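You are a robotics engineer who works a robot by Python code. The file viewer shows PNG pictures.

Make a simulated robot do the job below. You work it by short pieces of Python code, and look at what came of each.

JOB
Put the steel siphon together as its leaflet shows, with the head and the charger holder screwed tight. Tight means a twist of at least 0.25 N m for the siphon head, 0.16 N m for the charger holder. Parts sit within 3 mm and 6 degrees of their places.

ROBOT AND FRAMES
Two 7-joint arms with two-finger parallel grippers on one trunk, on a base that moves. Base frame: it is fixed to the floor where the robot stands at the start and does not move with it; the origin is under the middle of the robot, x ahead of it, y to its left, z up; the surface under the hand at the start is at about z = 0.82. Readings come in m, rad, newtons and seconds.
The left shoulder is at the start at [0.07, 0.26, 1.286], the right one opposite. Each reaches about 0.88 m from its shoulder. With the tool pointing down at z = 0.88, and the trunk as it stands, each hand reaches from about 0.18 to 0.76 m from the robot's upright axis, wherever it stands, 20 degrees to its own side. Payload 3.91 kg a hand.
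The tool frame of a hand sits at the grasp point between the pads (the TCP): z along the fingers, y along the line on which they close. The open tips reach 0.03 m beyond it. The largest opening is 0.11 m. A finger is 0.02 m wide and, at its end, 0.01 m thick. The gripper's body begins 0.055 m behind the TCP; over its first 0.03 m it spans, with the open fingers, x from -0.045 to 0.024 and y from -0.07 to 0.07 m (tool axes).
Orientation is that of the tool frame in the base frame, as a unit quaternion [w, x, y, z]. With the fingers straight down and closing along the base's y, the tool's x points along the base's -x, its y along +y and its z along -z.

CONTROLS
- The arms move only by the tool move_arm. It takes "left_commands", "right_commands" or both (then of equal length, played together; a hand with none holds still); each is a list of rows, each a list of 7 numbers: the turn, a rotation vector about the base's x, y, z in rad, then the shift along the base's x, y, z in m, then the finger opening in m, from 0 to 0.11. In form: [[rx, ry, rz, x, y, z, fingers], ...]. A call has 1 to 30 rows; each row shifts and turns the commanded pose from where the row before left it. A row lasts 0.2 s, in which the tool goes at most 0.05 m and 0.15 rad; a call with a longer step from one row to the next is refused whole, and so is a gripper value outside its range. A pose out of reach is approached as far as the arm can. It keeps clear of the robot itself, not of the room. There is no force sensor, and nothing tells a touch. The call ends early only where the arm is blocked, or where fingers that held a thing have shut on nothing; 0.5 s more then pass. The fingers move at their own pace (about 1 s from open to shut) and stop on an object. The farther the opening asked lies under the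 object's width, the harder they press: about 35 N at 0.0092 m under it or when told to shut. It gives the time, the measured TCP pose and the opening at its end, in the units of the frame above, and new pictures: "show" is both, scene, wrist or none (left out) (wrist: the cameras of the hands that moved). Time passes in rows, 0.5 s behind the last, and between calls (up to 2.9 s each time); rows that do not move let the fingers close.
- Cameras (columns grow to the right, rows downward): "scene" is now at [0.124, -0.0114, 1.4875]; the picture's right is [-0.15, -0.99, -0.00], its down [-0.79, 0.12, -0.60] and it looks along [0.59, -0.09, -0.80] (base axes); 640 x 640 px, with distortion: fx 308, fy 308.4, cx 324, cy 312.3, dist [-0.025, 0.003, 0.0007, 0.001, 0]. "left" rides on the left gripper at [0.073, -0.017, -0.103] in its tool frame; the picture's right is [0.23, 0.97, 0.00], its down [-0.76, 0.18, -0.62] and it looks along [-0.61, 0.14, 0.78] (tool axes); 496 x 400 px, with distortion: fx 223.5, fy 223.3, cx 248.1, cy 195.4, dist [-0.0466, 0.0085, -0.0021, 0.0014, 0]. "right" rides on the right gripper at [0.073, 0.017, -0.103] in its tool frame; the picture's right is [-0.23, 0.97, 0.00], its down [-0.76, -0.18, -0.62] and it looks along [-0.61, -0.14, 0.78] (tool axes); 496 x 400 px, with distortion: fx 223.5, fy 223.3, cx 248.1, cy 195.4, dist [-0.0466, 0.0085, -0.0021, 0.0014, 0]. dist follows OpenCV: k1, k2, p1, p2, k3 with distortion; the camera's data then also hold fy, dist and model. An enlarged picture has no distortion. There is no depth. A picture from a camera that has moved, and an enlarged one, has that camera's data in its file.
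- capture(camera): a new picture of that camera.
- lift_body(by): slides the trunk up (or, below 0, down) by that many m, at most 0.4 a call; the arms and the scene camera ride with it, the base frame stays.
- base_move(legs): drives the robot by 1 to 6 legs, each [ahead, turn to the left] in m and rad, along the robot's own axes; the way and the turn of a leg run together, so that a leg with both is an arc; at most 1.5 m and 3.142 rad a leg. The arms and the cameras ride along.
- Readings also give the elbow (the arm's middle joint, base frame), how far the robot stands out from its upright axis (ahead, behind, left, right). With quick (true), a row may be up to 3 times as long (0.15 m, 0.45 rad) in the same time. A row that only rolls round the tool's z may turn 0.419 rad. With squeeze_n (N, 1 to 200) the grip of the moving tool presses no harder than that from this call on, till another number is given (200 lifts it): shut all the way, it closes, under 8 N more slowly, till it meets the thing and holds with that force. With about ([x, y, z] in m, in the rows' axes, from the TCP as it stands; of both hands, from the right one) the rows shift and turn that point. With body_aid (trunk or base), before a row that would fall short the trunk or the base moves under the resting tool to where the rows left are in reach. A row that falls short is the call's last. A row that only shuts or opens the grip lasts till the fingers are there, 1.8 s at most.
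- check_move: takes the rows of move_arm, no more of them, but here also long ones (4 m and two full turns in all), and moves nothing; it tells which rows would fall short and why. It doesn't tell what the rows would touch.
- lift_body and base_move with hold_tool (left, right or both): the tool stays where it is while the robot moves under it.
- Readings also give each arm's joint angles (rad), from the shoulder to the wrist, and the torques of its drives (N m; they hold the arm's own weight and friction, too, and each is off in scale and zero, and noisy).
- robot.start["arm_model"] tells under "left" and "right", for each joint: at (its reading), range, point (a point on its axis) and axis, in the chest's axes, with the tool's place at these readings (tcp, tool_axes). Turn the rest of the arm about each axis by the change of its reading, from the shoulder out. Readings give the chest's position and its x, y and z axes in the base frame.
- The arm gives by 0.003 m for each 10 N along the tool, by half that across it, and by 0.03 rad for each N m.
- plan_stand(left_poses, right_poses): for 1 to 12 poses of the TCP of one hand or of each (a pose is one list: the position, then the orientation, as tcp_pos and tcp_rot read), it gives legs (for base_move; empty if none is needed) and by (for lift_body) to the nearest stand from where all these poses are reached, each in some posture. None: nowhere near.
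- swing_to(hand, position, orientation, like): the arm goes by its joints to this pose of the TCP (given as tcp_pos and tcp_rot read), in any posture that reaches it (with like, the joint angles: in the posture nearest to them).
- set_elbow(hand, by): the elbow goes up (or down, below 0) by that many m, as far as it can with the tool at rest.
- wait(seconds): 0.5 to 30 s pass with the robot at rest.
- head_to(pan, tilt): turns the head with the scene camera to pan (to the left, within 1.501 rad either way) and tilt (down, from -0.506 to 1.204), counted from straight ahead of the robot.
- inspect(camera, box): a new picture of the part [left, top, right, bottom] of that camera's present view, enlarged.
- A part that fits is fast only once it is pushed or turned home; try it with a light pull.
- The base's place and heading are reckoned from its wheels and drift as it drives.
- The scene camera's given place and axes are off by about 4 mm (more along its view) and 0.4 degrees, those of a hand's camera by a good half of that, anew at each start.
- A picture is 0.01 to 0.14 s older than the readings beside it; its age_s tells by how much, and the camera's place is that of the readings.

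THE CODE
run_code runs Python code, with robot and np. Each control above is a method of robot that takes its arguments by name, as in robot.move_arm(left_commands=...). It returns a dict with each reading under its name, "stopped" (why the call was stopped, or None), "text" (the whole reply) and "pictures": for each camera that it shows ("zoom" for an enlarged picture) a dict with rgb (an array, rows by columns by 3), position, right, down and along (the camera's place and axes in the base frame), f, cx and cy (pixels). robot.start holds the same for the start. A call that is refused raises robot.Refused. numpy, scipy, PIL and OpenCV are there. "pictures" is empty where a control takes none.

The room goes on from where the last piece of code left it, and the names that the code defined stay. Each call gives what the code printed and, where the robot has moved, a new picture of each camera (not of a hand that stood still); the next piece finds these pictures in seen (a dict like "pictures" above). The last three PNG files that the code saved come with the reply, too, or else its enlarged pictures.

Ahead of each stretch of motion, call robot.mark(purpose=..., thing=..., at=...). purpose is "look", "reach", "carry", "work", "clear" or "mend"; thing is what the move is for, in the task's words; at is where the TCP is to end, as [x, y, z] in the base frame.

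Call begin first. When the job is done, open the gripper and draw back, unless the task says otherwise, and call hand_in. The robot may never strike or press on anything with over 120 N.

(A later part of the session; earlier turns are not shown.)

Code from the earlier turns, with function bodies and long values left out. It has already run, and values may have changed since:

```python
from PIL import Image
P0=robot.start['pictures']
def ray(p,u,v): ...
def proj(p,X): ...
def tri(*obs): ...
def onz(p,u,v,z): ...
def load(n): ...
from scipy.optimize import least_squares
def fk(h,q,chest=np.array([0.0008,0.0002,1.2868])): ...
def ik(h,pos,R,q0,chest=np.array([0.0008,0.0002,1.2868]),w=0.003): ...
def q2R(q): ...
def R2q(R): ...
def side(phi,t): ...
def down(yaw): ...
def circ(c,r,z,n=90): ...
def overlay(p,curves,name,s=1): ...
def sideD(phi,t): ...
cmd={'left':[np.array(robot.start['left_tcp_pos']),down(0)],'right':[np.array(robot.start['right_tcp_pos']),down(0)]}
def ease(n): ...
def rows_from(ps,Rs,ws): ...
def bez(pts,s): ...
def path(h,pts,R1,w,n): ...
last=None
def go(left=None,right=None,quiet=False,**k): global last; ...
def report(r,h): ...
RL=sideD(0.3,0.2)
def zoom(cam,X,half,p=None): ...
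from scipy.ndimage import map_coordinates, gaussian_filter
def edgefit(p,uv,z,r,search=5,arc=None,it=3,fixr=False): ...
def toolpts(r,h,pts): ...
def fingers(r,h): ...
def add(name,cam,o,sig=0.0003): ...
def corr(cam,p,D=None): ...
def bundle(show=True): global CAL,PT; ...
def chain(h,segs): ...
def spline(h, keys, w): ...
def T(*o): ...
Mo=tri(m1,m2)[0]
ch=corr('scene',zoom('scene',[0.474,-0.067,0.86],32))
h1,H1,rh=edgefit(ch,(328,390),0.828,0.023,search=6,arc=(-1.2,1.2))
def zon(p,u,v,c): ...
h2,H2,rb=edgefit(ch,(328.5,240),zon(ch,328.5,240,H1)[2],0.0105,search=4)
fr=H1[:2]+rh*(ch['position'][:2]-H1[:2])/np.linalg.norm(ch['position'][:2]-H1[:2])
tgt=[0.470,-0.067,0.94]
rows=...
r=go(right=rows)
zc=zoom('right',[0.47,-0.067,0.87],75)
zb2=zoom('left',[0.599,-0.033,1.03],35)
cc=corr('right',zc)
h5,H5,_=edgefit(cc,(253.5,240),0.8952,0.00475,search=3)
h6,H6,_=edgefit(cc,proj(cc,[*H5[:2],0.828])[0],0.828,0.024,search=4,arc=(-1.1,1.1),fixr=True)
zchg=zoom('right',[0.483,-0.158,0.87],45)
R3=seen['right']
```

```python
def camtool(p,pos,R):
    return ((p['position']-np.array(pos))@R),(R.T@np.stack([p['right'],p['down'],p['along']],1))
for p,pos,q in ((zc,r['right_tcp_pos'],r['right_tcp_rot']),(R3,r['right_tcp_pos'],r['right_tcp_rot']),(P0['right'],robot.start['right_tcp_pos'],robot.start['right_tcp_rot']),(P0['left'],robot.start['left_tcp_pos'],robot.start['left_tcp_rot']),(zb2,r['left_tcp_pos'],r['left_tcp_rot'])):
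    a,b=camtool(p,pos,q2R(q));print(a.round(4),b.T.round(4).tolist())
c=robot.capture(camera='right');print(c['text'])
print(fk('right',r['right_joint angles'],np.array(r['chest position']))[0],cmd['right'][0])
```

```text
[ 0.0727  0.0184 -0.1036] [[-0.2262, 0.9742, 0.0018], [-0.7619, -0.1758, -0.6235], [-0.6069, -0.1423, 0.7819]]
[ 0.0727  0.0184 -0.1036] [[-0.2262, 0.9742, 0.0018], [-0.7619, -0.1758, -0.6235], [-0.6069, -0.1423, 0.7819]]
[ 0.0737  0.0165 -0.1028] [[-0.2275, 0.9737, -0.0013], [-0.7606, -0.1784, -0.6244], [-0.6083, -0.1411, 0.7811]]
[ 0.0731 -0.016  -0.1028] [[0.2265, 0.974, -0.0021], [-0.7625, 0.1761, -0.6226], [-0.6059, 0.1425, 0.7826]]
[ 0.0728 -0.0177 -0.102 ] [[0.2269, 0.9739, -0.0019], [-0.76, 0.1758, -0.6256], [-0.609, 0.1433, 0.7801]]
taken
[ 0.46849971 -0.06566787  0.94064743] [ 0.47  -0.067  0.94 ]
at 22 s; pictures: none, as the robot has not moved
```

```python
def mount(h):
    s=1 if h=='right' else -1
    al=np.array([-0.6077,-0.1418*s,0.7814]);al/=np.linalg.norm(al)
    ri=np.cross(al,[0,0,1.]);ri/=np.linalg.norm(ri)
    return np.array([0.073,0.017*s,-0.103]),np.stack([ri,np.cross(al,ri),al],1)
WC={'right':np.zeros(6),'left':np.zeros(6)}
def wrist(h,p,pos=np.zeros(3),R=np.eye(3),d=None):
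    o,M=mount(h);q=dict(p);q['position']=np.array(pos)+R@o;q['right'],q['down'],q['along']=(R@M).T
    return corr(h,q,{h:WC[h] if d is None else d})
print(mount('right')[1].T.round(4))
zf1=robot.inspect(camera='right',box=[150,140,225,200])['pictures']['zoom']
zf2=robot.inspect(camera='right',box=[280,120,355,180])['pictures']['zoom']
for p,n in((zf1,'o1.png'),(zf2,'o2.png')):
    w=0.0375+0.0005
    overlay(wrist('right',p),[np.array([[-.01,s*w,0],[-.01,s*w,.03],[.01,s*w,.03],[.01,s*w,0]]) for s in(1,-1)],n,2)
ct=wrist('right',zc)
for zz in (0.042,0.045):print(onz(ct,h5[1],h5[2],zz))
```

```text
[[-0.2272  0.9738  0.    ]
 [-0.761  -0.1776 -0.624 ]
 [-0.6077 -0.1418  0.7814]]
[0.002  0.0001 0.042 ]
[ 0.0005 -0.0003  0.045 ]
at 22 s; pictures: o1.png, o2.png
```

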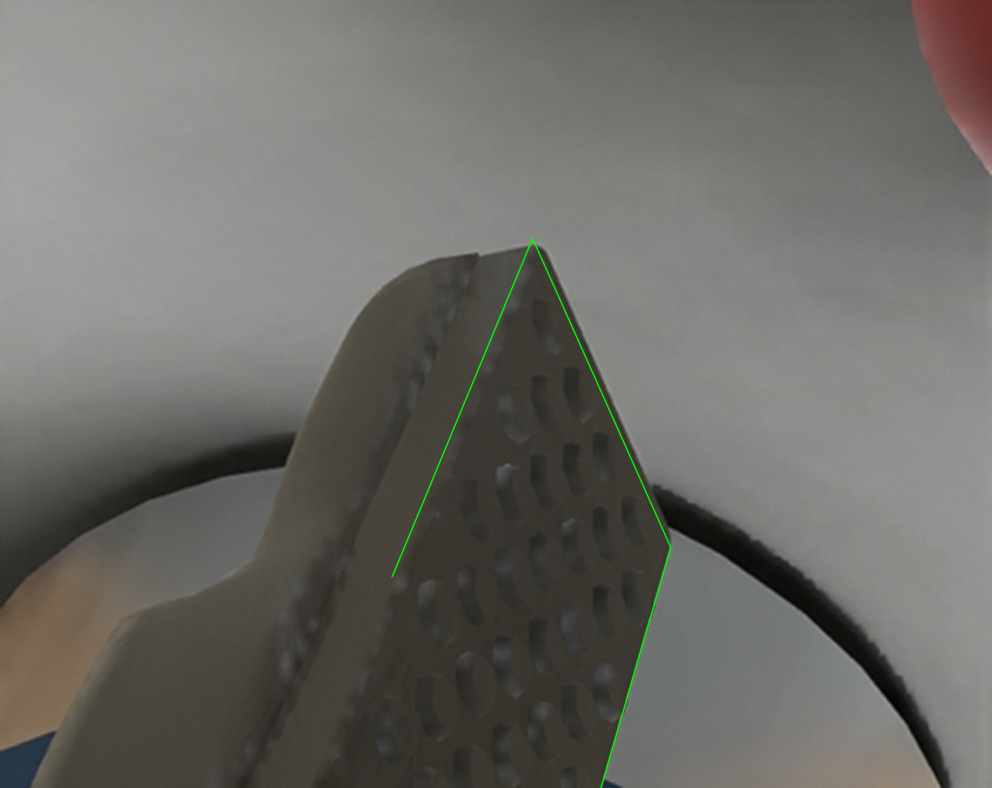

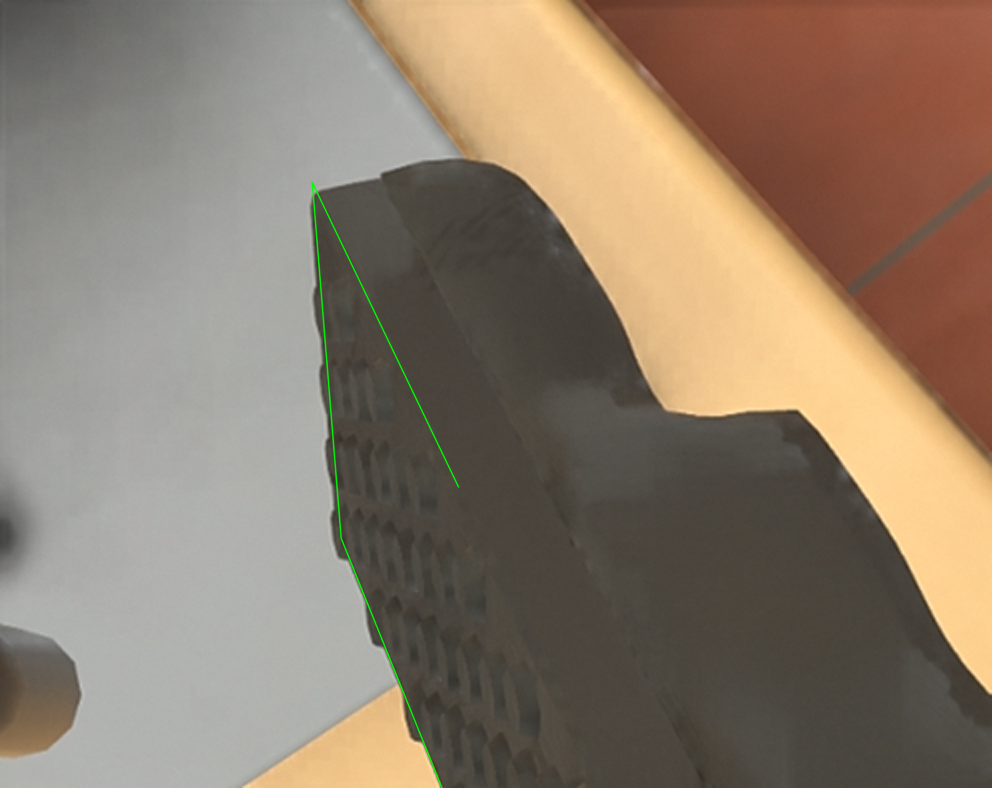

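```python
tgt=[0.4695,-0.0679,0.869]
robot.mark(purpose='reach', thing='siphon head', at=tgt)
pA=cmd['right'][0].copy();RA=cmd['right'][1].copy()
rows=spline('right',[(1,[0.4695,-0.0679,0.93],0),(4,[0.4695,-0.0679,0.877],0),(5,tgt,0)],[0.075,0.07,0.065,0.062,0.062])
r=go(right=rows)
zc2=zoom('right',[0.4695,-0.067,0.885],90)
cA=wrist('right',zc,pA,RA);cB=wrist('right',zc2,*cmd['right'])
h7,H7,_=edgefit(cB,proj(cB,[0.4695,-0.0679,0.896])[0],0.896,0.00475,search=7)
print(tri((cA,h5[1],h5[2]),h7))
edgefit(cA,(253.5,240),0.896,0.00475,search=3)
overlay(cB,[circ(H7,0.00475,0.896)],'o1.png',2)
```

```text
max step 0.0205 0.0
right t 23.4 pos [0.4702, -0.0665, 0.8678] err mm [ 0.7  1.4 -1.2] rot err [0.0013 0.0055 0.0011] w 0.0621 
  q [1.585, 0.052, -2.203, 1.655, -0.941, -0.033, 2.054] tau [23.85, -0.27, 8.01, 0.15, 0.02, 0.01, 0.18] chest [-0.0018, -0.0002, 1.2875]
fit [ 0.4693 -0.0673  0.896 ] r 0.00471 uv [247.1 224. ] mad mm 0.038
(array([ 0.4692, -0.068 ,  0.8966]), [0.0004, 0.0004])
fit [ 0.4697 -0.068   0.896 ] r 0.00467 uv [253.  240.3] mad mm 0.041
at 23 s; pictures: scene, right, o1.png
```

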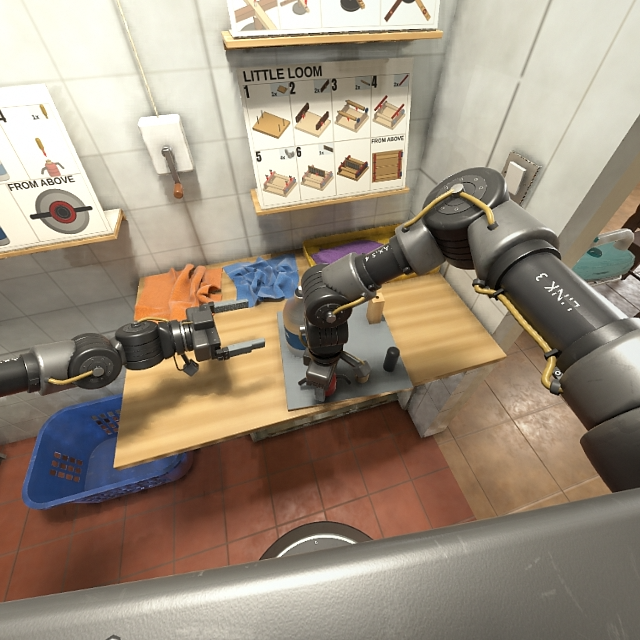

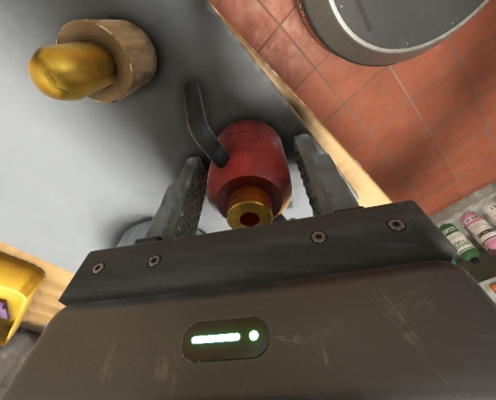

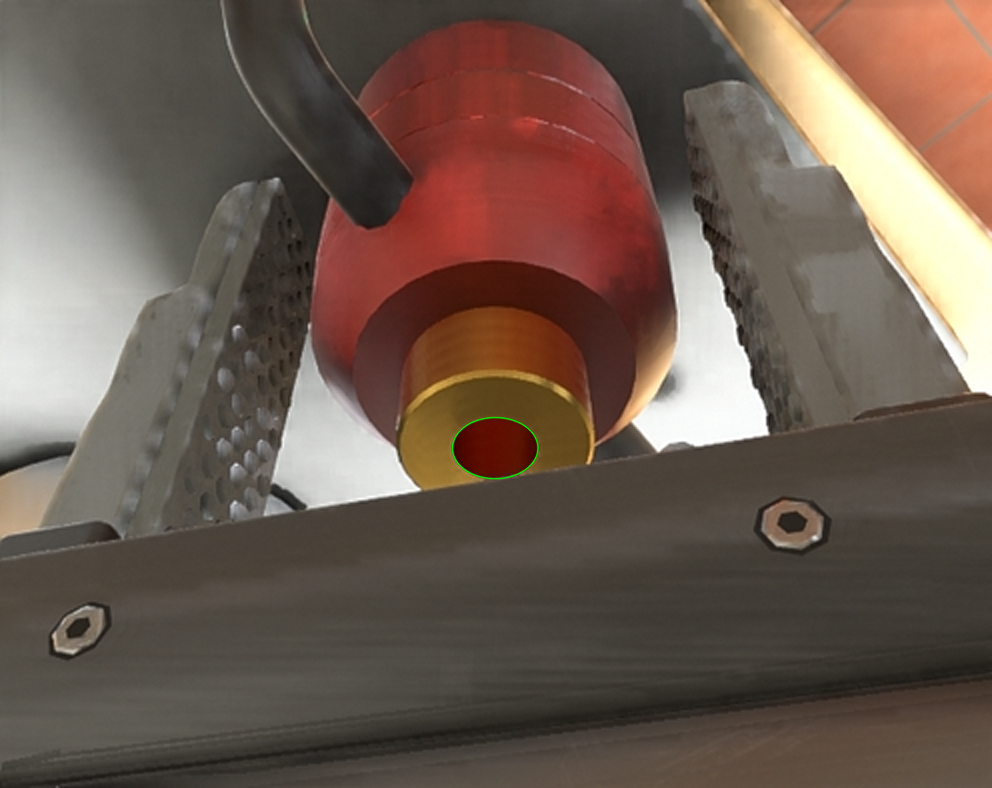

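```python
zchg2=zoom('right',[0.483,-0.158,0.87],60);poseChg2=[cmd['right'][0].copy(),cmd['right'][1].copy()]
r=go(right=[[0,0,0,0,0,0,0.0]],squeeze_n=30)
assert 0.043<r['right_width']<0.05
tgt=[0.6002,-0.0333,1.086]
robot.mark(purpose='carry', thing='siphon head', at=tgt)
rows=spline('right',[(1,[0.4695,-0.0679,0.882],0),(4,[0.468,-0.069,0.99],0.3),(8,[0.49,-0.063,1.095],1.6),(13,[0.585,-0.0375,1.102],3.45),(16,[0.6,-0.0334,1.089],4.38),(17,tgt,4.5)],0.0)
print(robot.check_move(right_commands=[[float(x) for x in a] for a in rows])['text'])
```

```text
right t 24.5 pos [0.4705, -0.0663, 0.8677] err mm [ 1.   1.6 -1.3] rot err [-0.0004  0.0045  0.0011] w 0.0473 
  q [1.583, 0.052, -2.203, 1.653, -0.941, -0.031, 2.053] tau [23.74, -1.13, 8.26, -0.37, 0.05, 0.1, 0.11] chest [-0.0018, -0.0002, 1.2875]
max step 0.0413 0.384
every row is in reach
at 25 s; pictures: scene, right, 085_zoom.png
```

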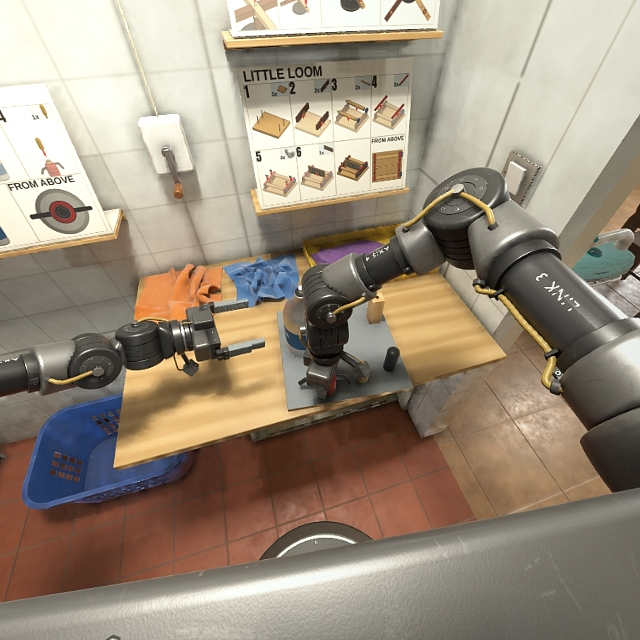

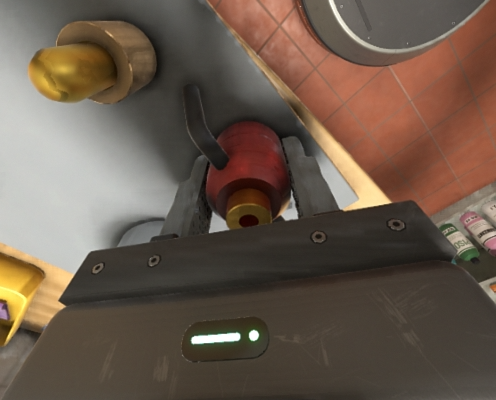

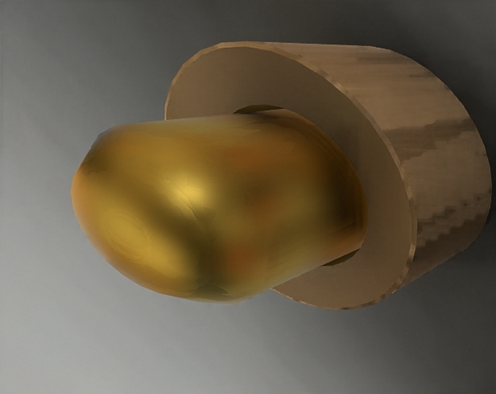

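```python
r=go(right=rows,quick=True)
za=zoom('scene',[0.599,-0.033,1.04],30)
zb2=zoom('left',[0.599,-0.033,1.04],42)
zc=zoom('right',[0.599,-0.033,1.06],90)
```

```text
right t 28.4 pos [0.5997, -0.0338, 1.087] err mm [-0.5 -0.5  1. ] rot err [-0.0026 -0.0012 -0.0039] w 0.0473 
  q [2.039, -0.131, -2.356, 1.26, -0.866, 0.682, -2.573] tau [26.94, 2.44, 5.86, -4.94, 0.1, 0.12, 0.14] chest [0.0001, -0.0001, 1.2863]
at 28 s; pictures: scene, right, 091_zoom.png, 093_zoom.png, 095_zoom.png
```

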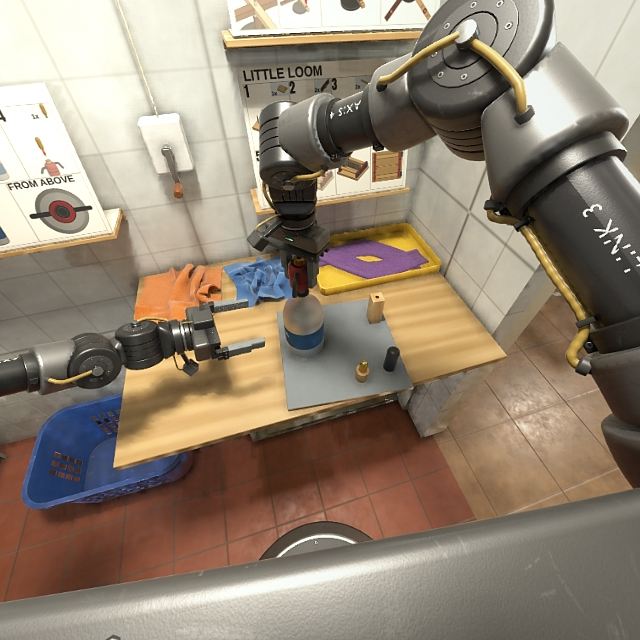

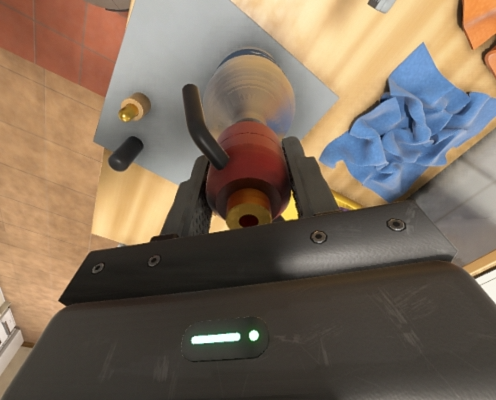

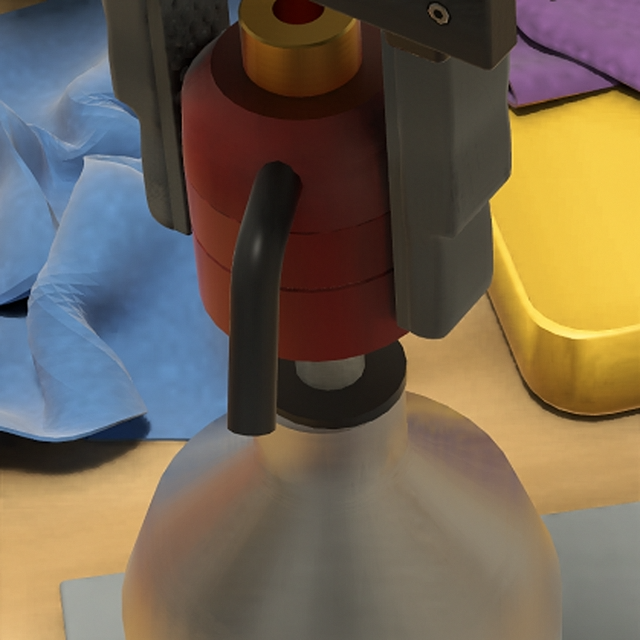

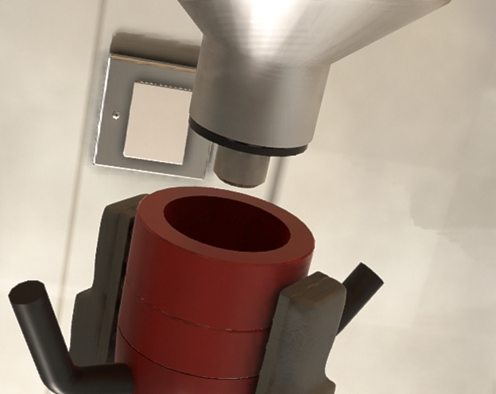

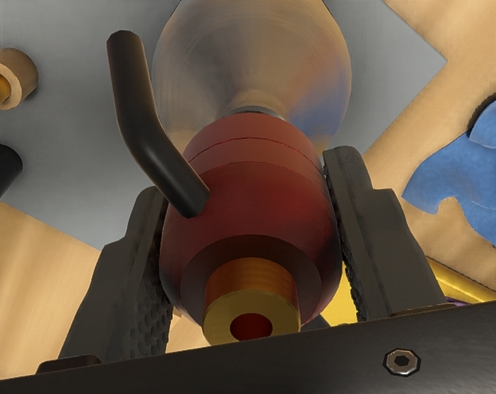

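```python
ca,cb=corr('scene',za),corr('left',zb2)
a1,A1,_=edgefit(ca,proj(ca,[0.5995,-0.0325,1.045])[0],1.045,0.024,search=8,arc=(-0.25,0.9),fixr=True)
a1b,A1b,_=edgefit(ca,proj(ca,A1)[0],1.045,0.024,search=4,arc=(-1.5,0.9),fixr=True)
a2,A2,rbore=edgefit(cb,(227,224),1.045,0.0165,search=4)
print('head bottom',tri(a1b,a2))
b1,B1,_=edgefit(ca,(331,372),1.0205,0.0152,search=4,arc=(-0.6,1.5))
b2,B2,_=edgefit(cb,(248,132),1.0235,0.0152,search=3,arc=(-1.5,1.5),fixr=True)
print('knob',tri((ca,330.5,366),(cb,248,132)))
for i,p in enumerate((ca,cb)):
    overlay(p,[circ(Mo,0.016,1.0200),circ(Mo,0.024,1.045),circ(Mo,0.0165,1.045),np.array([[*Mo[:2],1.0],[*Mo[:2],1.113]])],f'o{i+1}.png',2)
Lc=robot.capture(camera='left')['pictures']['left'];cl=corr('left',Lc)
overlay(cl,[circ(Mo,0.0475,z) for z in (0.87,0.92,0.955)]+fingers(r,'left'),'o3.png',2)
print(r['left_tcp_pos'],cmd['left'][0])
```

```text
fit [ 0.596  -0.0291  1.045 ] r 0.024 uv [302.6 304.1] mad mm 0.605
fit [ 0.5961 -0.0291  1.045 ] r 0.024 uv [302.3 303.8] mad mm 0.388
fit [ 0.5956 -0.0272  1.045 ] r 0.01643 uv [227.2 222.3] mad mm 0.078
head bottom (array([ 0.596 , -0.0289,  1.0455]), [0.0003, 0.0003])
fit [ 0.5994 -0.0344  1.0205] r 0.01462 uv [334.2 377. ] mad mm 0.049
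fit [ 0.5994 -0.0359  1.0235] r 0.0152 uv [248.1 133. ] mad mm 0.112
knob (array([ 0.5992, -0.0341,  1.0232]), [0.0006, 0.0006])
[0.5559, 0.1001, 0.9892] [0.55545187 0.09908107 0.99      ]
at 28 s; pictures: o1.png, o2.png, o3.png
```

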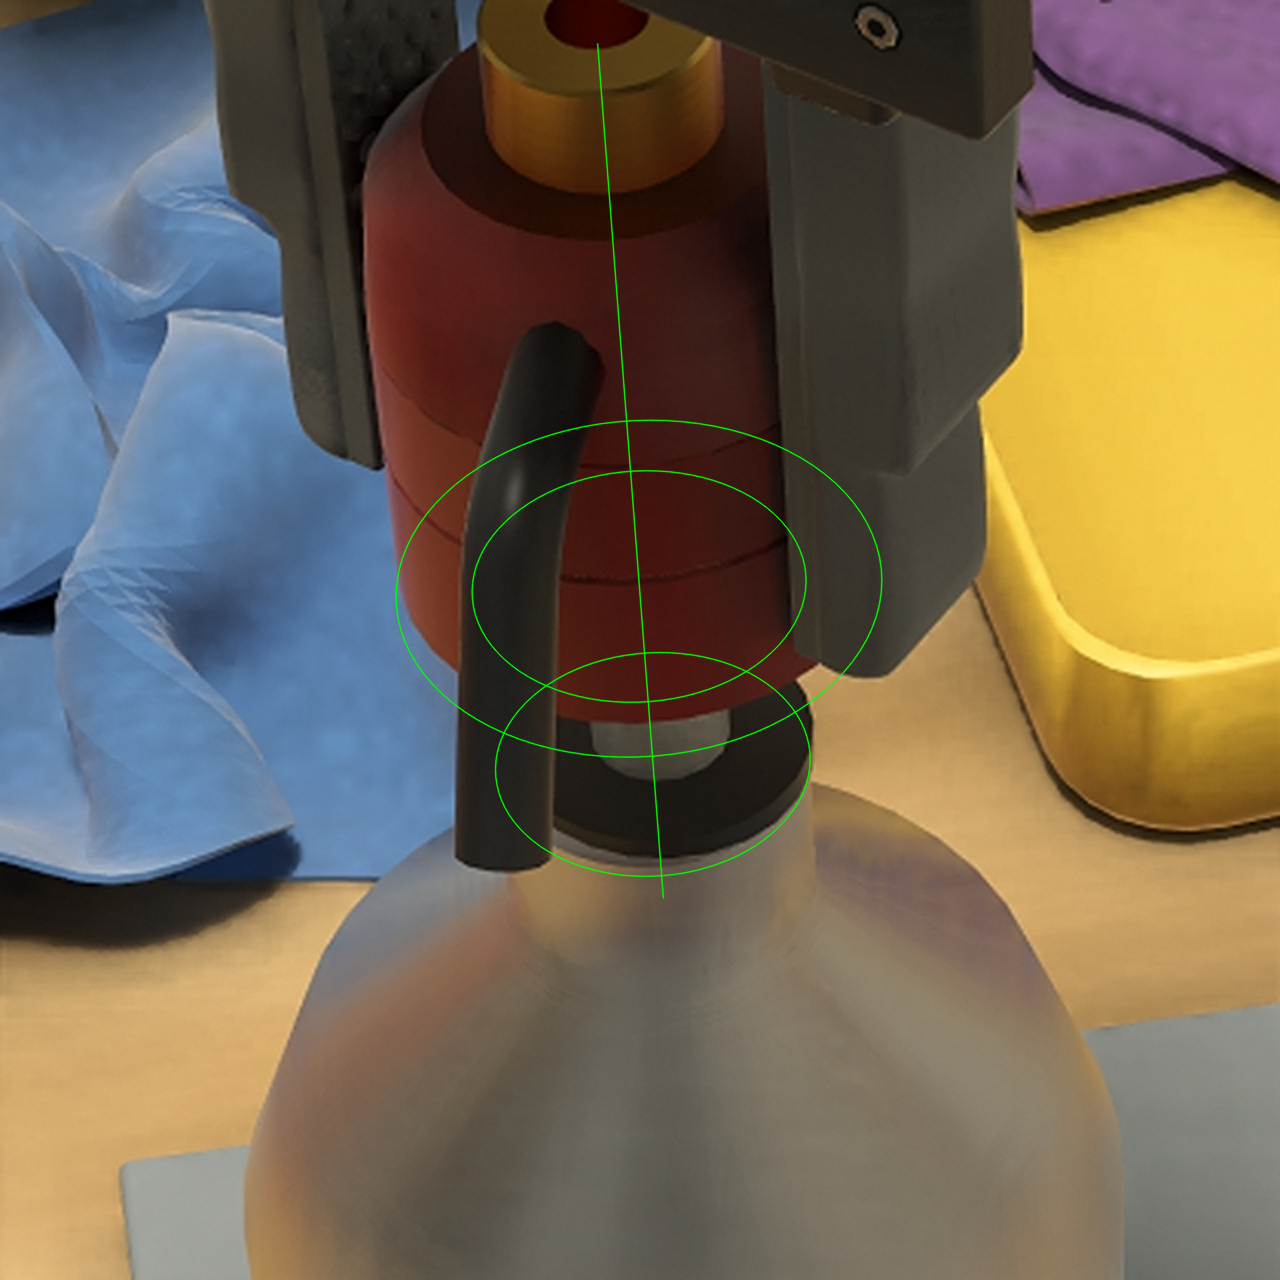

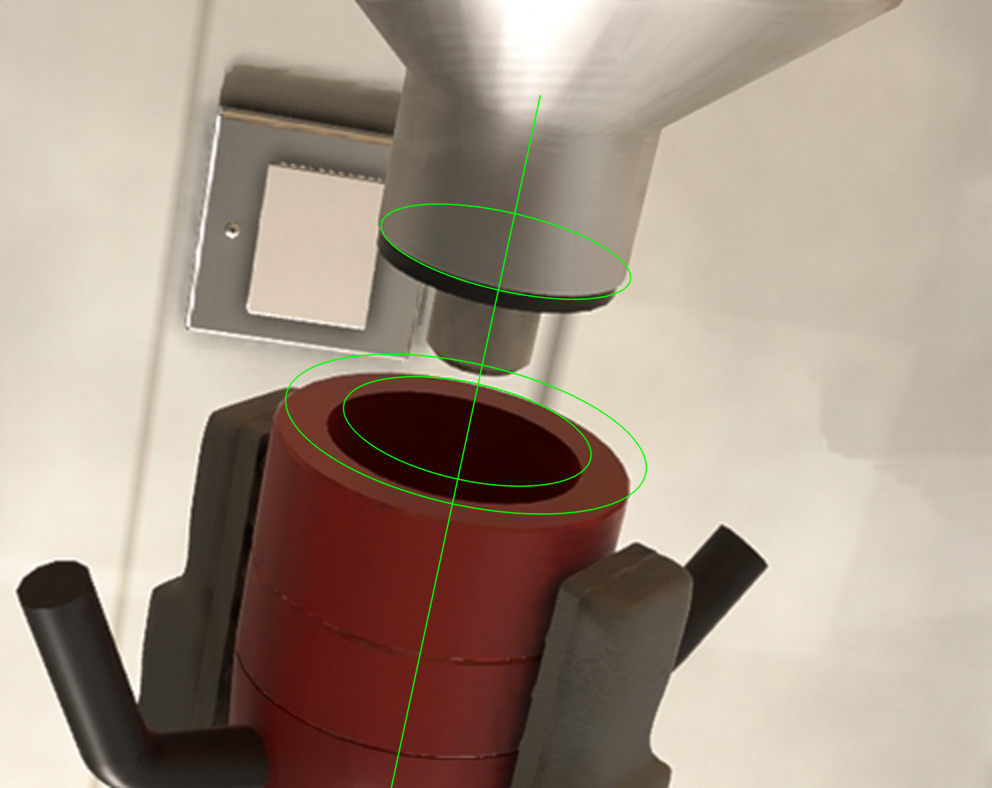

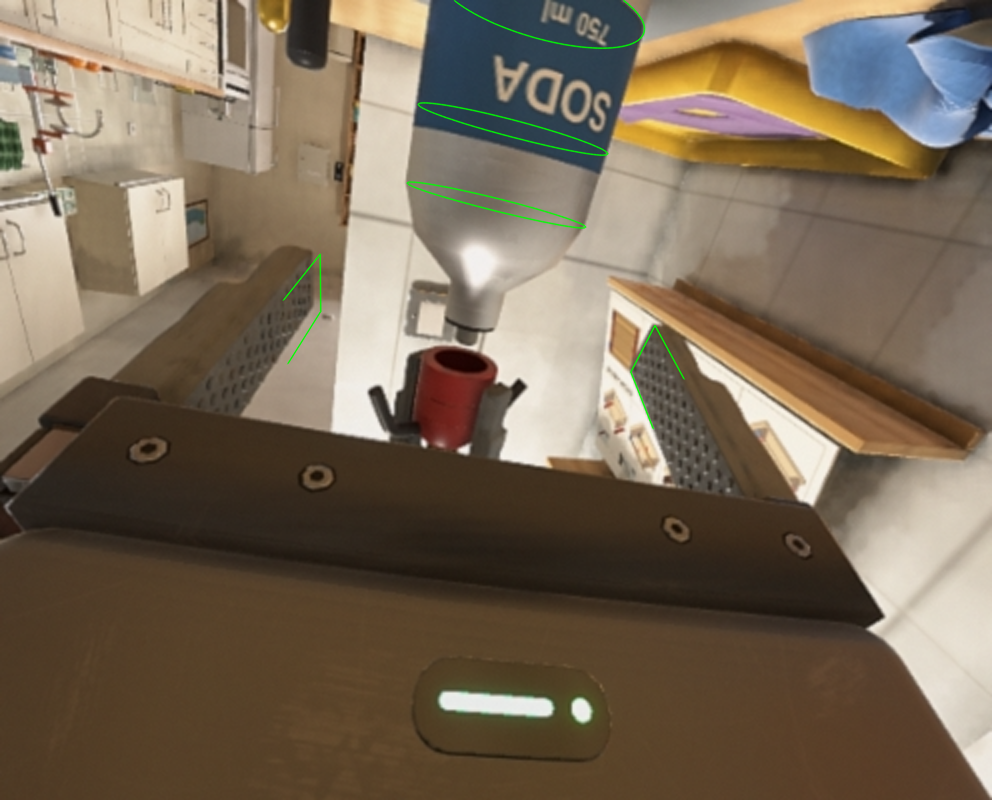

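```python
def edgepts(p,P,N,search=5):
    img=np.stack([gaussian_filter(p['rgb'][...,k].astype(float),1.0) for k in range(3)],-1)
    u=proj(p,P);n=N(u);n=n/np.linalg.norm(n,axis=1)[:,None]
    s=np.arange(-search,search+.01,0.2);Q=u[:,None]+s[None,:,None]*n[:,None]
    val=np.stack([map_coordinates(img[...,j],[Q[...,1],Q[...,0]],order=1,mode='nearest') for j in range(3)],-1)
    g=gaussian_filter(np.linalg.norm(np.gradient(val,axis=1),axis=2),(1,2))
    return Q[np.arange(len(u)),g.argmax(1)]
def sil(p,c,r,z0,z1,search=6,show=True):
    # lateral places (mm, + to the camera's left) of a cylinder's two outlines about axis c
    c=np.array(c[:2]);o=p['position'][:2];D=np.linalg.norm(c-o);f=(c-o)/D;l=np.array([-f[1],f[0]]);out=[]
    for s in(1,-1):
        n=s*l*np.sqrt(1-(r/D)**2)-f*r/D;zs=np.linspace(z0,z1,21)
        P=np.c_[np.tile(c+r*n,(21,1)),zs]
        E=edgepts(p,P,lambda u:proj(p,P+np.r_[n,0]*0.001)-u,search)
        a=[np.arctan2(d[:2]@l,d[:2]@f) for d in (ray(p,*e)[1] for e in E)];out.append((np.median(a),np.std(a)))
    off=D*(out[0][0]+out[1][0])/2;rr=D*np.sin((out[0][0]-out[1][0])/2)
    if show:print('sil off mm',round(off*1000,2),'along',l.round(3),'r',round(rr*1000,2),'edges',[(round(D*np.sin(a)*1000,2),round(D*b*1000,2)) for a,b in out])
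    return off,l,rr
print('scene neck');sil(ca,Mo,0.016,1.002,1.007,8)
print('scene bottle');sil(ca,Mo,0.0475,0.955,0.962,8)
print('scene head');sil(ca,Mo,0.024,1.049,1.060,8);sil(ca,Mo,0.0105,1.107,1.114,5)
print('left neck');sil(cb,Mo,0.016,1.004,1.018,5)
print('left head');sil(cb,Mo-[0.0013,0.0004,0],0.024,1.048,1.053,5)
e1=edgefit(ca,proj(ca,[0.598,-0.033,1.049])[0],1.049,0.024,search=5,arc=(-0.2,0.8),fixr=True)
e2=edgefit(cb,(227,223),1.047,0.0168,search=3)
print(tri(e1[0],e2[0]))
e3=edgefit(cb,(227,223),1.047,0.024,search=3,arc=(2.0,4.6))
zbot=zoom('scene',[0.599,-0.033,0.90],36);cbot=corr('scene',zbot)
sil(cbot,Mo,0.0475,0.88,0.92,8)
e4=edgefit(cbot,proj(cbot,[*Mo[:2],0.927])[0],0.927,0.0475,search=12,arc=(-1.2,1.2))
ccr=wrist('right',robot.capture(camera='right')['pictures']['right'],*cmd['right'])
zcr=wrist('right',zoom('right',[0.599,-0.033,0.96],55),*cmd['right'])
print('right bottle');sil(zcr,cmd['right'][0],0.0475,0.945,0.96,8)
print('right head');sil(wrist('right',zc,*cmd['right']),cmd['right'][0],0.0105,1.105,1.111,4)
```

```text
scene neck
sil off mm -0.01 along [0.045 0.999] r 15.98 edges [(np.float64(15.97), np.float64(0.98)), (np.float64(-15.99), np.float64(0.05))]
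scene bottle
sil off mm 0.05 along [0.045 0.999] r 47.93 edges [(np.float64(47.98), np.float64(0.15)), (np.float64(-47.89), np.float64(0.14))]
scene head
sil off mm -0.48 along [0.045 0.999] r 23.94 edges [(np.float64(23.47), np.float64(0.02)), (np.float64(-24.42), np.float64(0.31))]
sil off mm -0.16 along [0.045 0.999] r 10.99 edges [(np.float64(10.84), np.float64(0.36)), (np.float64(-11.15), np.float64(0.57))]
left neck
sil off mm -0.59 along [0.934 0.358] r 15.9 edges [(np.float64(15.31), np.float64(0.01)), (np.float64(-16.49), np.float64(0.08))]
left head
sil off mm 0.03 along [0.936 0.353] r 23.88 edges [(np.float64(23.9), np.float64(0.04)), (np.float64(-23.85), np.float64(0.05))]
fit [ 0.5996 -0.0331  1.049 ] r 0.024 uv [319.8 274.8] mad mm 0.059
fit [ 0.5973 -0.0316  1.047 ] r 0.01674 uv [227.2 222.3] mad mm 0.08
(array([ 0.5987, -0.0336,  1.0487]), [0.0009, 0.0009])
fit [ 0.5971 -0.0311  1.047 ] r 0.02323 uv [227. 223.] mad mm 0.066
sil off mm 0.05 along [0.045 0.999] r 48.05 edges [(np.float64(48.1), np.float64(0.91)), (np.float64(-48.0), np.float64(0.9))]
fit [ 0.6026 -0.0328  0.927 ] r 0.04862 uv [315.9 230.6] mad mm 0.03
right bottle
sil off mm 0.49 along [0.791 0.612] r 47.48 edges [(np.float64(47.85), np.float64(0.03)), (np.float64(-47.1), np.float64(0.06))]
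right head
sil off mm -0.02 along [0.791 0.612] r 10.61 edges [(np.float64(10.59), np.float64(0.24)), (np.float64(-10.64), np.float64(0.56))]
at 28 s; pictures: 099_zoom.png, 102_zoom.png
```

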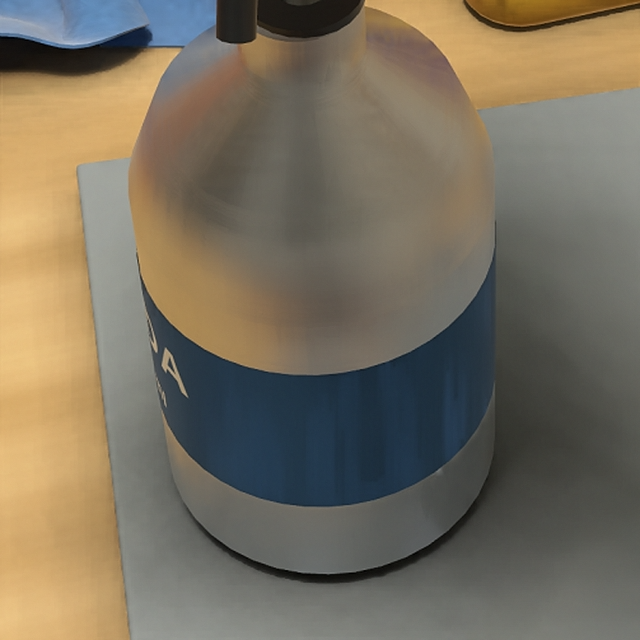

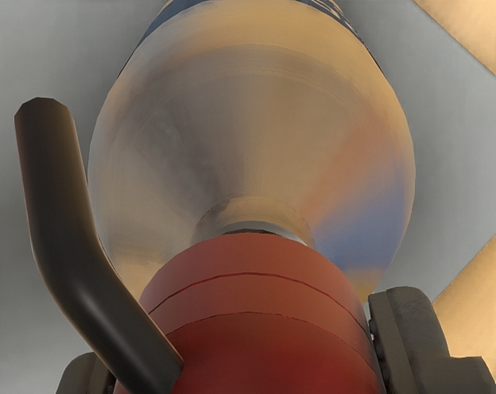

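```python
zf1=robot.inspect(camera='left',box=[115,110,190,170])['pictures']['zoom']
zf2=robot.inspect(camera='left',box=[295,150,370,210])['pictures']['zoom']
for p,n in((zf1,'o1.png'),(zf2,'o2.png')):
    w=0.055+0.0005
    overlay(wrist('left',p),[np.array([[-.01,s*w,0],[-.01,s*w,.03],[.01,s*w,.03],[.01,s*w,0]]) for s in(1,-1)],n,1)
zlb=robot.inspect(camera='left',box=[150,0,370,177])['pictures']['zoom']
cl=wrist('left',zlb,*cmd['left'])
sil(cl,Mo,0.048,0.895,0.92,8);sil(cl,Mo,0.048,0.935,0.955,8);sil(cl,Mo,0.016,1.005,1.016,8)
```

```text
sil off mm -3.42 along [0.93  0.368] r 47.87 edges [(np.float64(44.51), np.float64(0.06)), (np.float64(-51.23), np.float64(0.06))]
sil off mm -3.71 along [0.93  0.368] r 47.88 edges [(np.float64(44.23), np.float64(0.05)), (np.float64(-51.52), np.float64(0.05))]
sil off mm -4.29 along [0.93  0.368] r 15.94 edges [(np.float64(11.65), np.float64(0.02)), (np.float64(-20.23), np.float64(2.49))]
at 28 s; pictures: o1.png, o2.png
```

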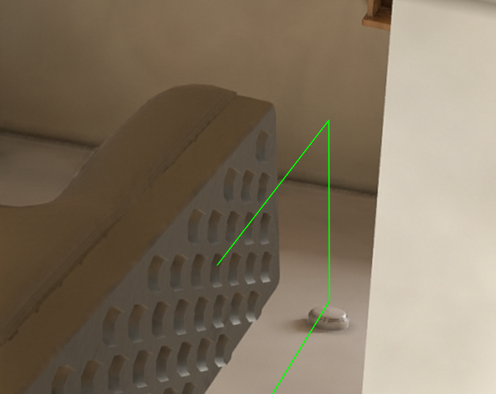

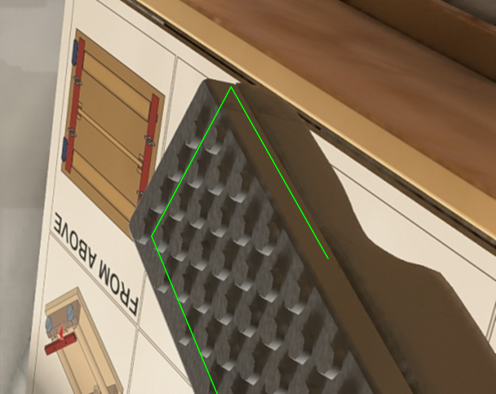

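```python
w=0.0555
fo=[(zf1,(275,100),(.01,-w,.03)),(zf1,(280,283),(-.01,-w,.03)),(zf2,(205,75),(.01,w,.03)),(zf2,(128,224),(-.01,w,.03))]
def F(d): return np.r_[np.ravel([proj(wrist('left',p,d=d),X)[0]-uv for p,uv,X in fo])/2.0,d/np.r_[.002,.002,.003,.003,.003,.003]]
s=least_squares(F,np.zeros(6),x_scale=0.001);WC['left']=s.x;print(s.x.round(4),s.fun.round(1))
cl=wrist('left',zlb,*cmd['left'])
sil(cl,Mo,0.048,0.895,0.92,8);sil(cl,Mo,0.048,0.935,0.955,8);sil(cl,Mo,0.016,1.005,1.016,5)
print(report(last,'left'))
```

```text
[ 0.0036  0.0008  0.0032 -0.001   0.0012 -0.0005] [ 0.3 -0.7  0.2  1.1  0.4 -1.1 -0.8  1.   1.8  0.4  1.1 -0.3  0.4 -0.2]
sil off mm 0.25 along [0.935 0.354] r 47.76 edges [(np.float64(48.0), np.float64(0.03)), (np.float64(-47.51), np.float64(0.04))]
sil off mm 0.07 along [0.935 0.354] r 47.47 edges [(np.float64(47.53), np.float64(0.02)), (np.float64(-47.41), np.float64(0.04))]
sil off mm -0.32 along [0.935 0.354] r 15.89 edges [(np.float64(15.57), np.float64(0.05)), (np.float64(-16.21), np.float64(0.54))]
left t 28.4 pos [0.5559, 0.1001, 0.9892] err mm [ 0.4  1.  -0.8] rot err [ 0.0038  0.0049 -0.0011] w 0.1099 
  q [1.192, 0.768, -1.848, 1.703, 0.182, 0.284, 1.15] tau [16.27, 0.3, 8.45, 0.93, 2.02, 0.43, 0.14] chest [0.0001, -0.0001, 1.2863]
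None
at 28 s; pictures: none, as the robot has not moved
```

```python
gL=np.r_[Mo[:2]-0.012*np.array([np.sin(0.3),-np.cos(0.3)]),0.925]
robot.mark(purpose='reach', thing='siphon bottle', at=[float(x) for x in gL])
rows=path('left',[gL-0.07*RL[:,2],gL],None,0.11,7)
r=go(left=rows)
Lc=robot.capture(camera='left')['pictures']['left'];cl=wrist('left',Lc,*cmd['left'])
sil(cl,Mo,0.048,0.875,0.895,4)
overlay(cl,[circ(Mo,0.048,z) for z in (0.88,0.93)],'o1.png',2)
```

```text
left t 30.3 pos [0.5943, -0.0202, 0.9241] err mm [-1.2  1.  -0.9] rot err [ 0.0038  0.0049 -0.0011] w 0.1099 
  q [1.072, 0.403, -1.806, 1.332, 0.204, 0.281, 1.145] tau [18.4, -2.06, 7.97, 1.28, 2.02, 0.33, 0.12] chest [0.0002, -0.0003, 1.2871]
sil off mm 0.88 along [0.92  0.392] r 47.27 edges [(np.float64(48.09), np.float64(0.03)), (np.float64(-46.45), np.float64(0.23))]
at 30 s; pictures: scene, left, o1.png
```

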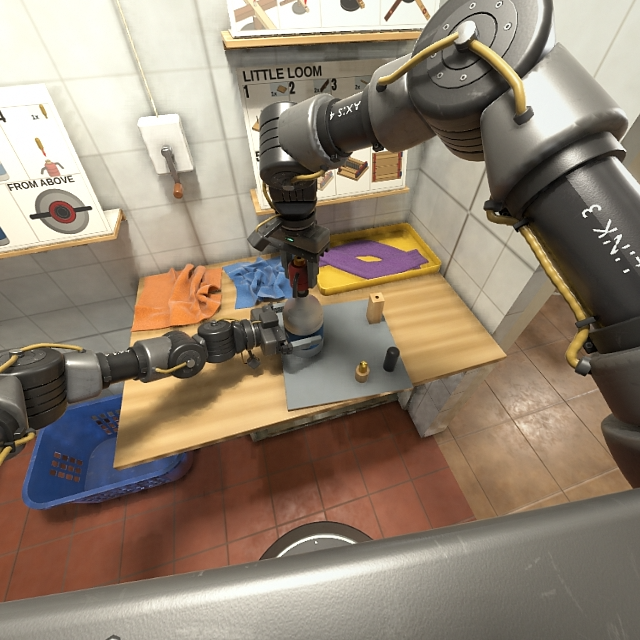

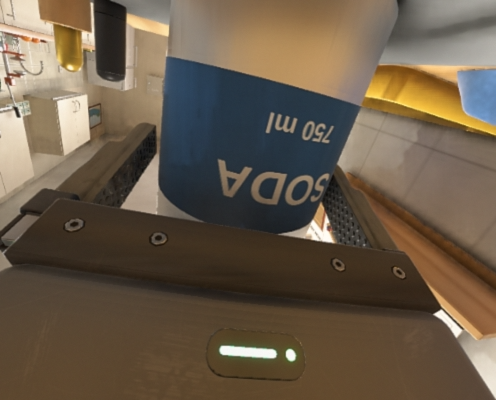

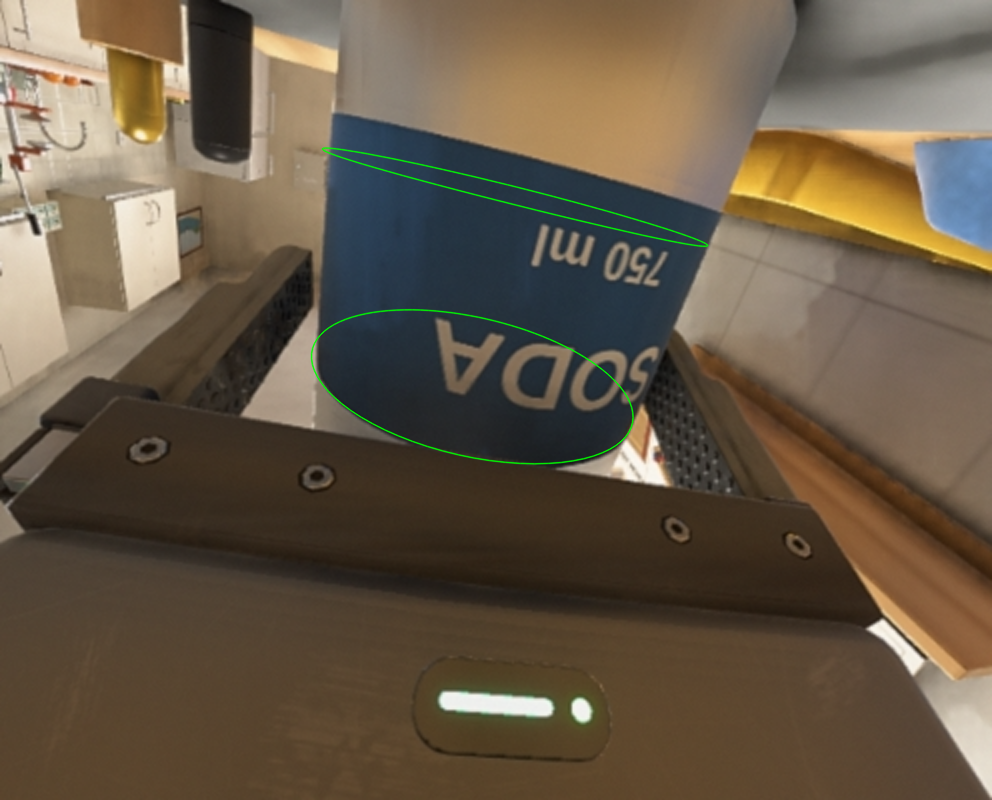

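```python
r=go(left=[[0,0,0,0.0008,0.00025,0,0.104],[0,0,0,0,0,0,0.08]],squeeze_n=35)
def bottlecheck():
    global ca,zcr
    ca=corr('scene',zoom('scene',[0.599,-0.033,1.04],30))
    print('scene neck');sil(ca,Mo,0.016,1.002,1.007,8)
    print('scene bottle');sil(ca,Mo,0.0475,0.955,0.962,8)
    print('scene head');sil(ca,Mo,0.024,1.049,1.060,8)
    zcr=wrist('right',zoom('right',[0.599,-0.033,0.96],55),*cmd['right'])
    print('right bottle');sil(zcr,cmd['right'][0],0.0475,0.945,0.96,8)
bottlecheck()
```

```text
left t 31.4 pos [0.5964, -0.0207, 0.9254] err mm [0.1 0.3 0.4] rot err [0.0009 0.0052 0.0022] w 0.0918 
  q [1.073, 0.403, -1.805, 1.326, 0.202, 0.284, 1.147] tau [17.95, -2.14, 7.83, 0.69, 2.0, 0.31, 0.1] chest [-0.0, -0.0002, 1.2871]
scene neck
sil off mm -0.29 along [0.045 0.999] r 15.49 edges [(np.float64(15.2), np.float64(0.77)), (np.float64(-15.77), np.float64(0.07))]
scene bottle
sil off mm 0.26 along [0.045 0.999] r 47.91 edges [(np.float64(48.17), np.float64(0.16)), (np.float64(-47.66), np.float64(0.11))]
scene head
sil off mm -0.94 along [0.045 0.999] r 24.15 edges [(np.float64(23.21), np.float64(0.03)), (np.float64(-25.09), np.float64(0.86))]
right bottle
sil off mm 0.73 along [0.791 0.612] r 47.76 edges [(np.float64(48.32), np.float64(0.07)), (np.float64(-47.2), np.float64(0.86))]
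at 31 s; pictures: scene, left, 111_zoom.png, 113_zoom.png
```

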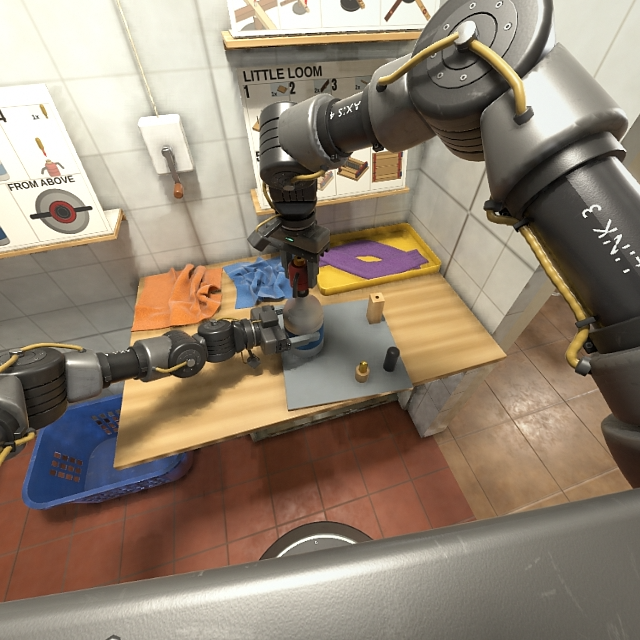

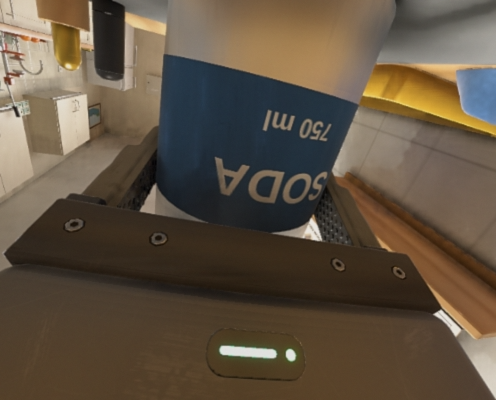

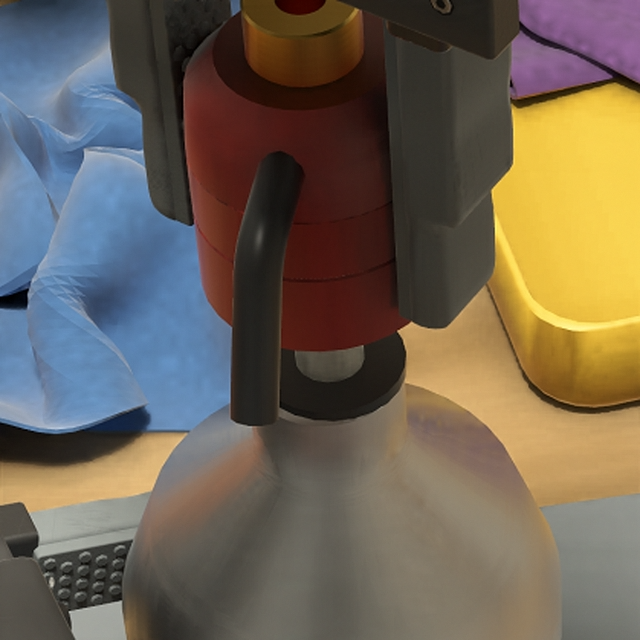

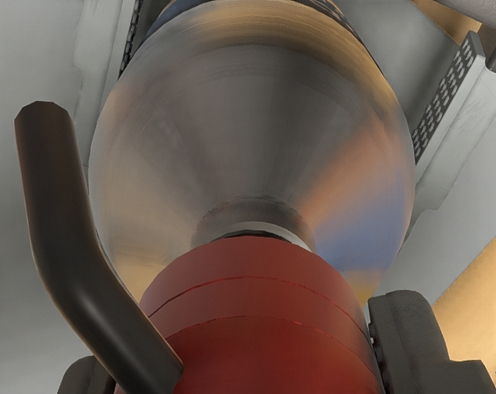

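```python
tgt=[0.6010,-0.0324,1.0525]
robot.mark(purpose='carry', thing='siphon head', at=tgt)
rows=spline('right',[(1,[0.6010,-0.0324,1.078],0),(3,[0.6010,-0.0324,1.063],0),(7,tgt,0)],0.0)
r=go(right=rows)
def headz(guess=None):
    global ca
    ca=corr('scene',zoom('scene',[0.599,-0.033,1.04],30))
    return ca
headz()
zc=zoom('right',[0.599,-0.033,1.03],90)
```

```text
max step 0.0084 0.0
right t 33.2 pos [0.5996, -0.0322, 1.052] err mm [-1.4  0.2 -0.5] rot err [-0.0026 -0.0012 -0.0039] w 0.0473 
  q [1.974, -0.14, -2.37, 1.251, -0.843, 0.628, -2.564] tau [26.46, 2.87, 6.42, -4.34, 0.06, 0.03, 0.13] chest [-0.0, -0.0002, 1.2871]
at 33 s; pictures: scene, right, 117_zoom.png, 119_zoom.png
```

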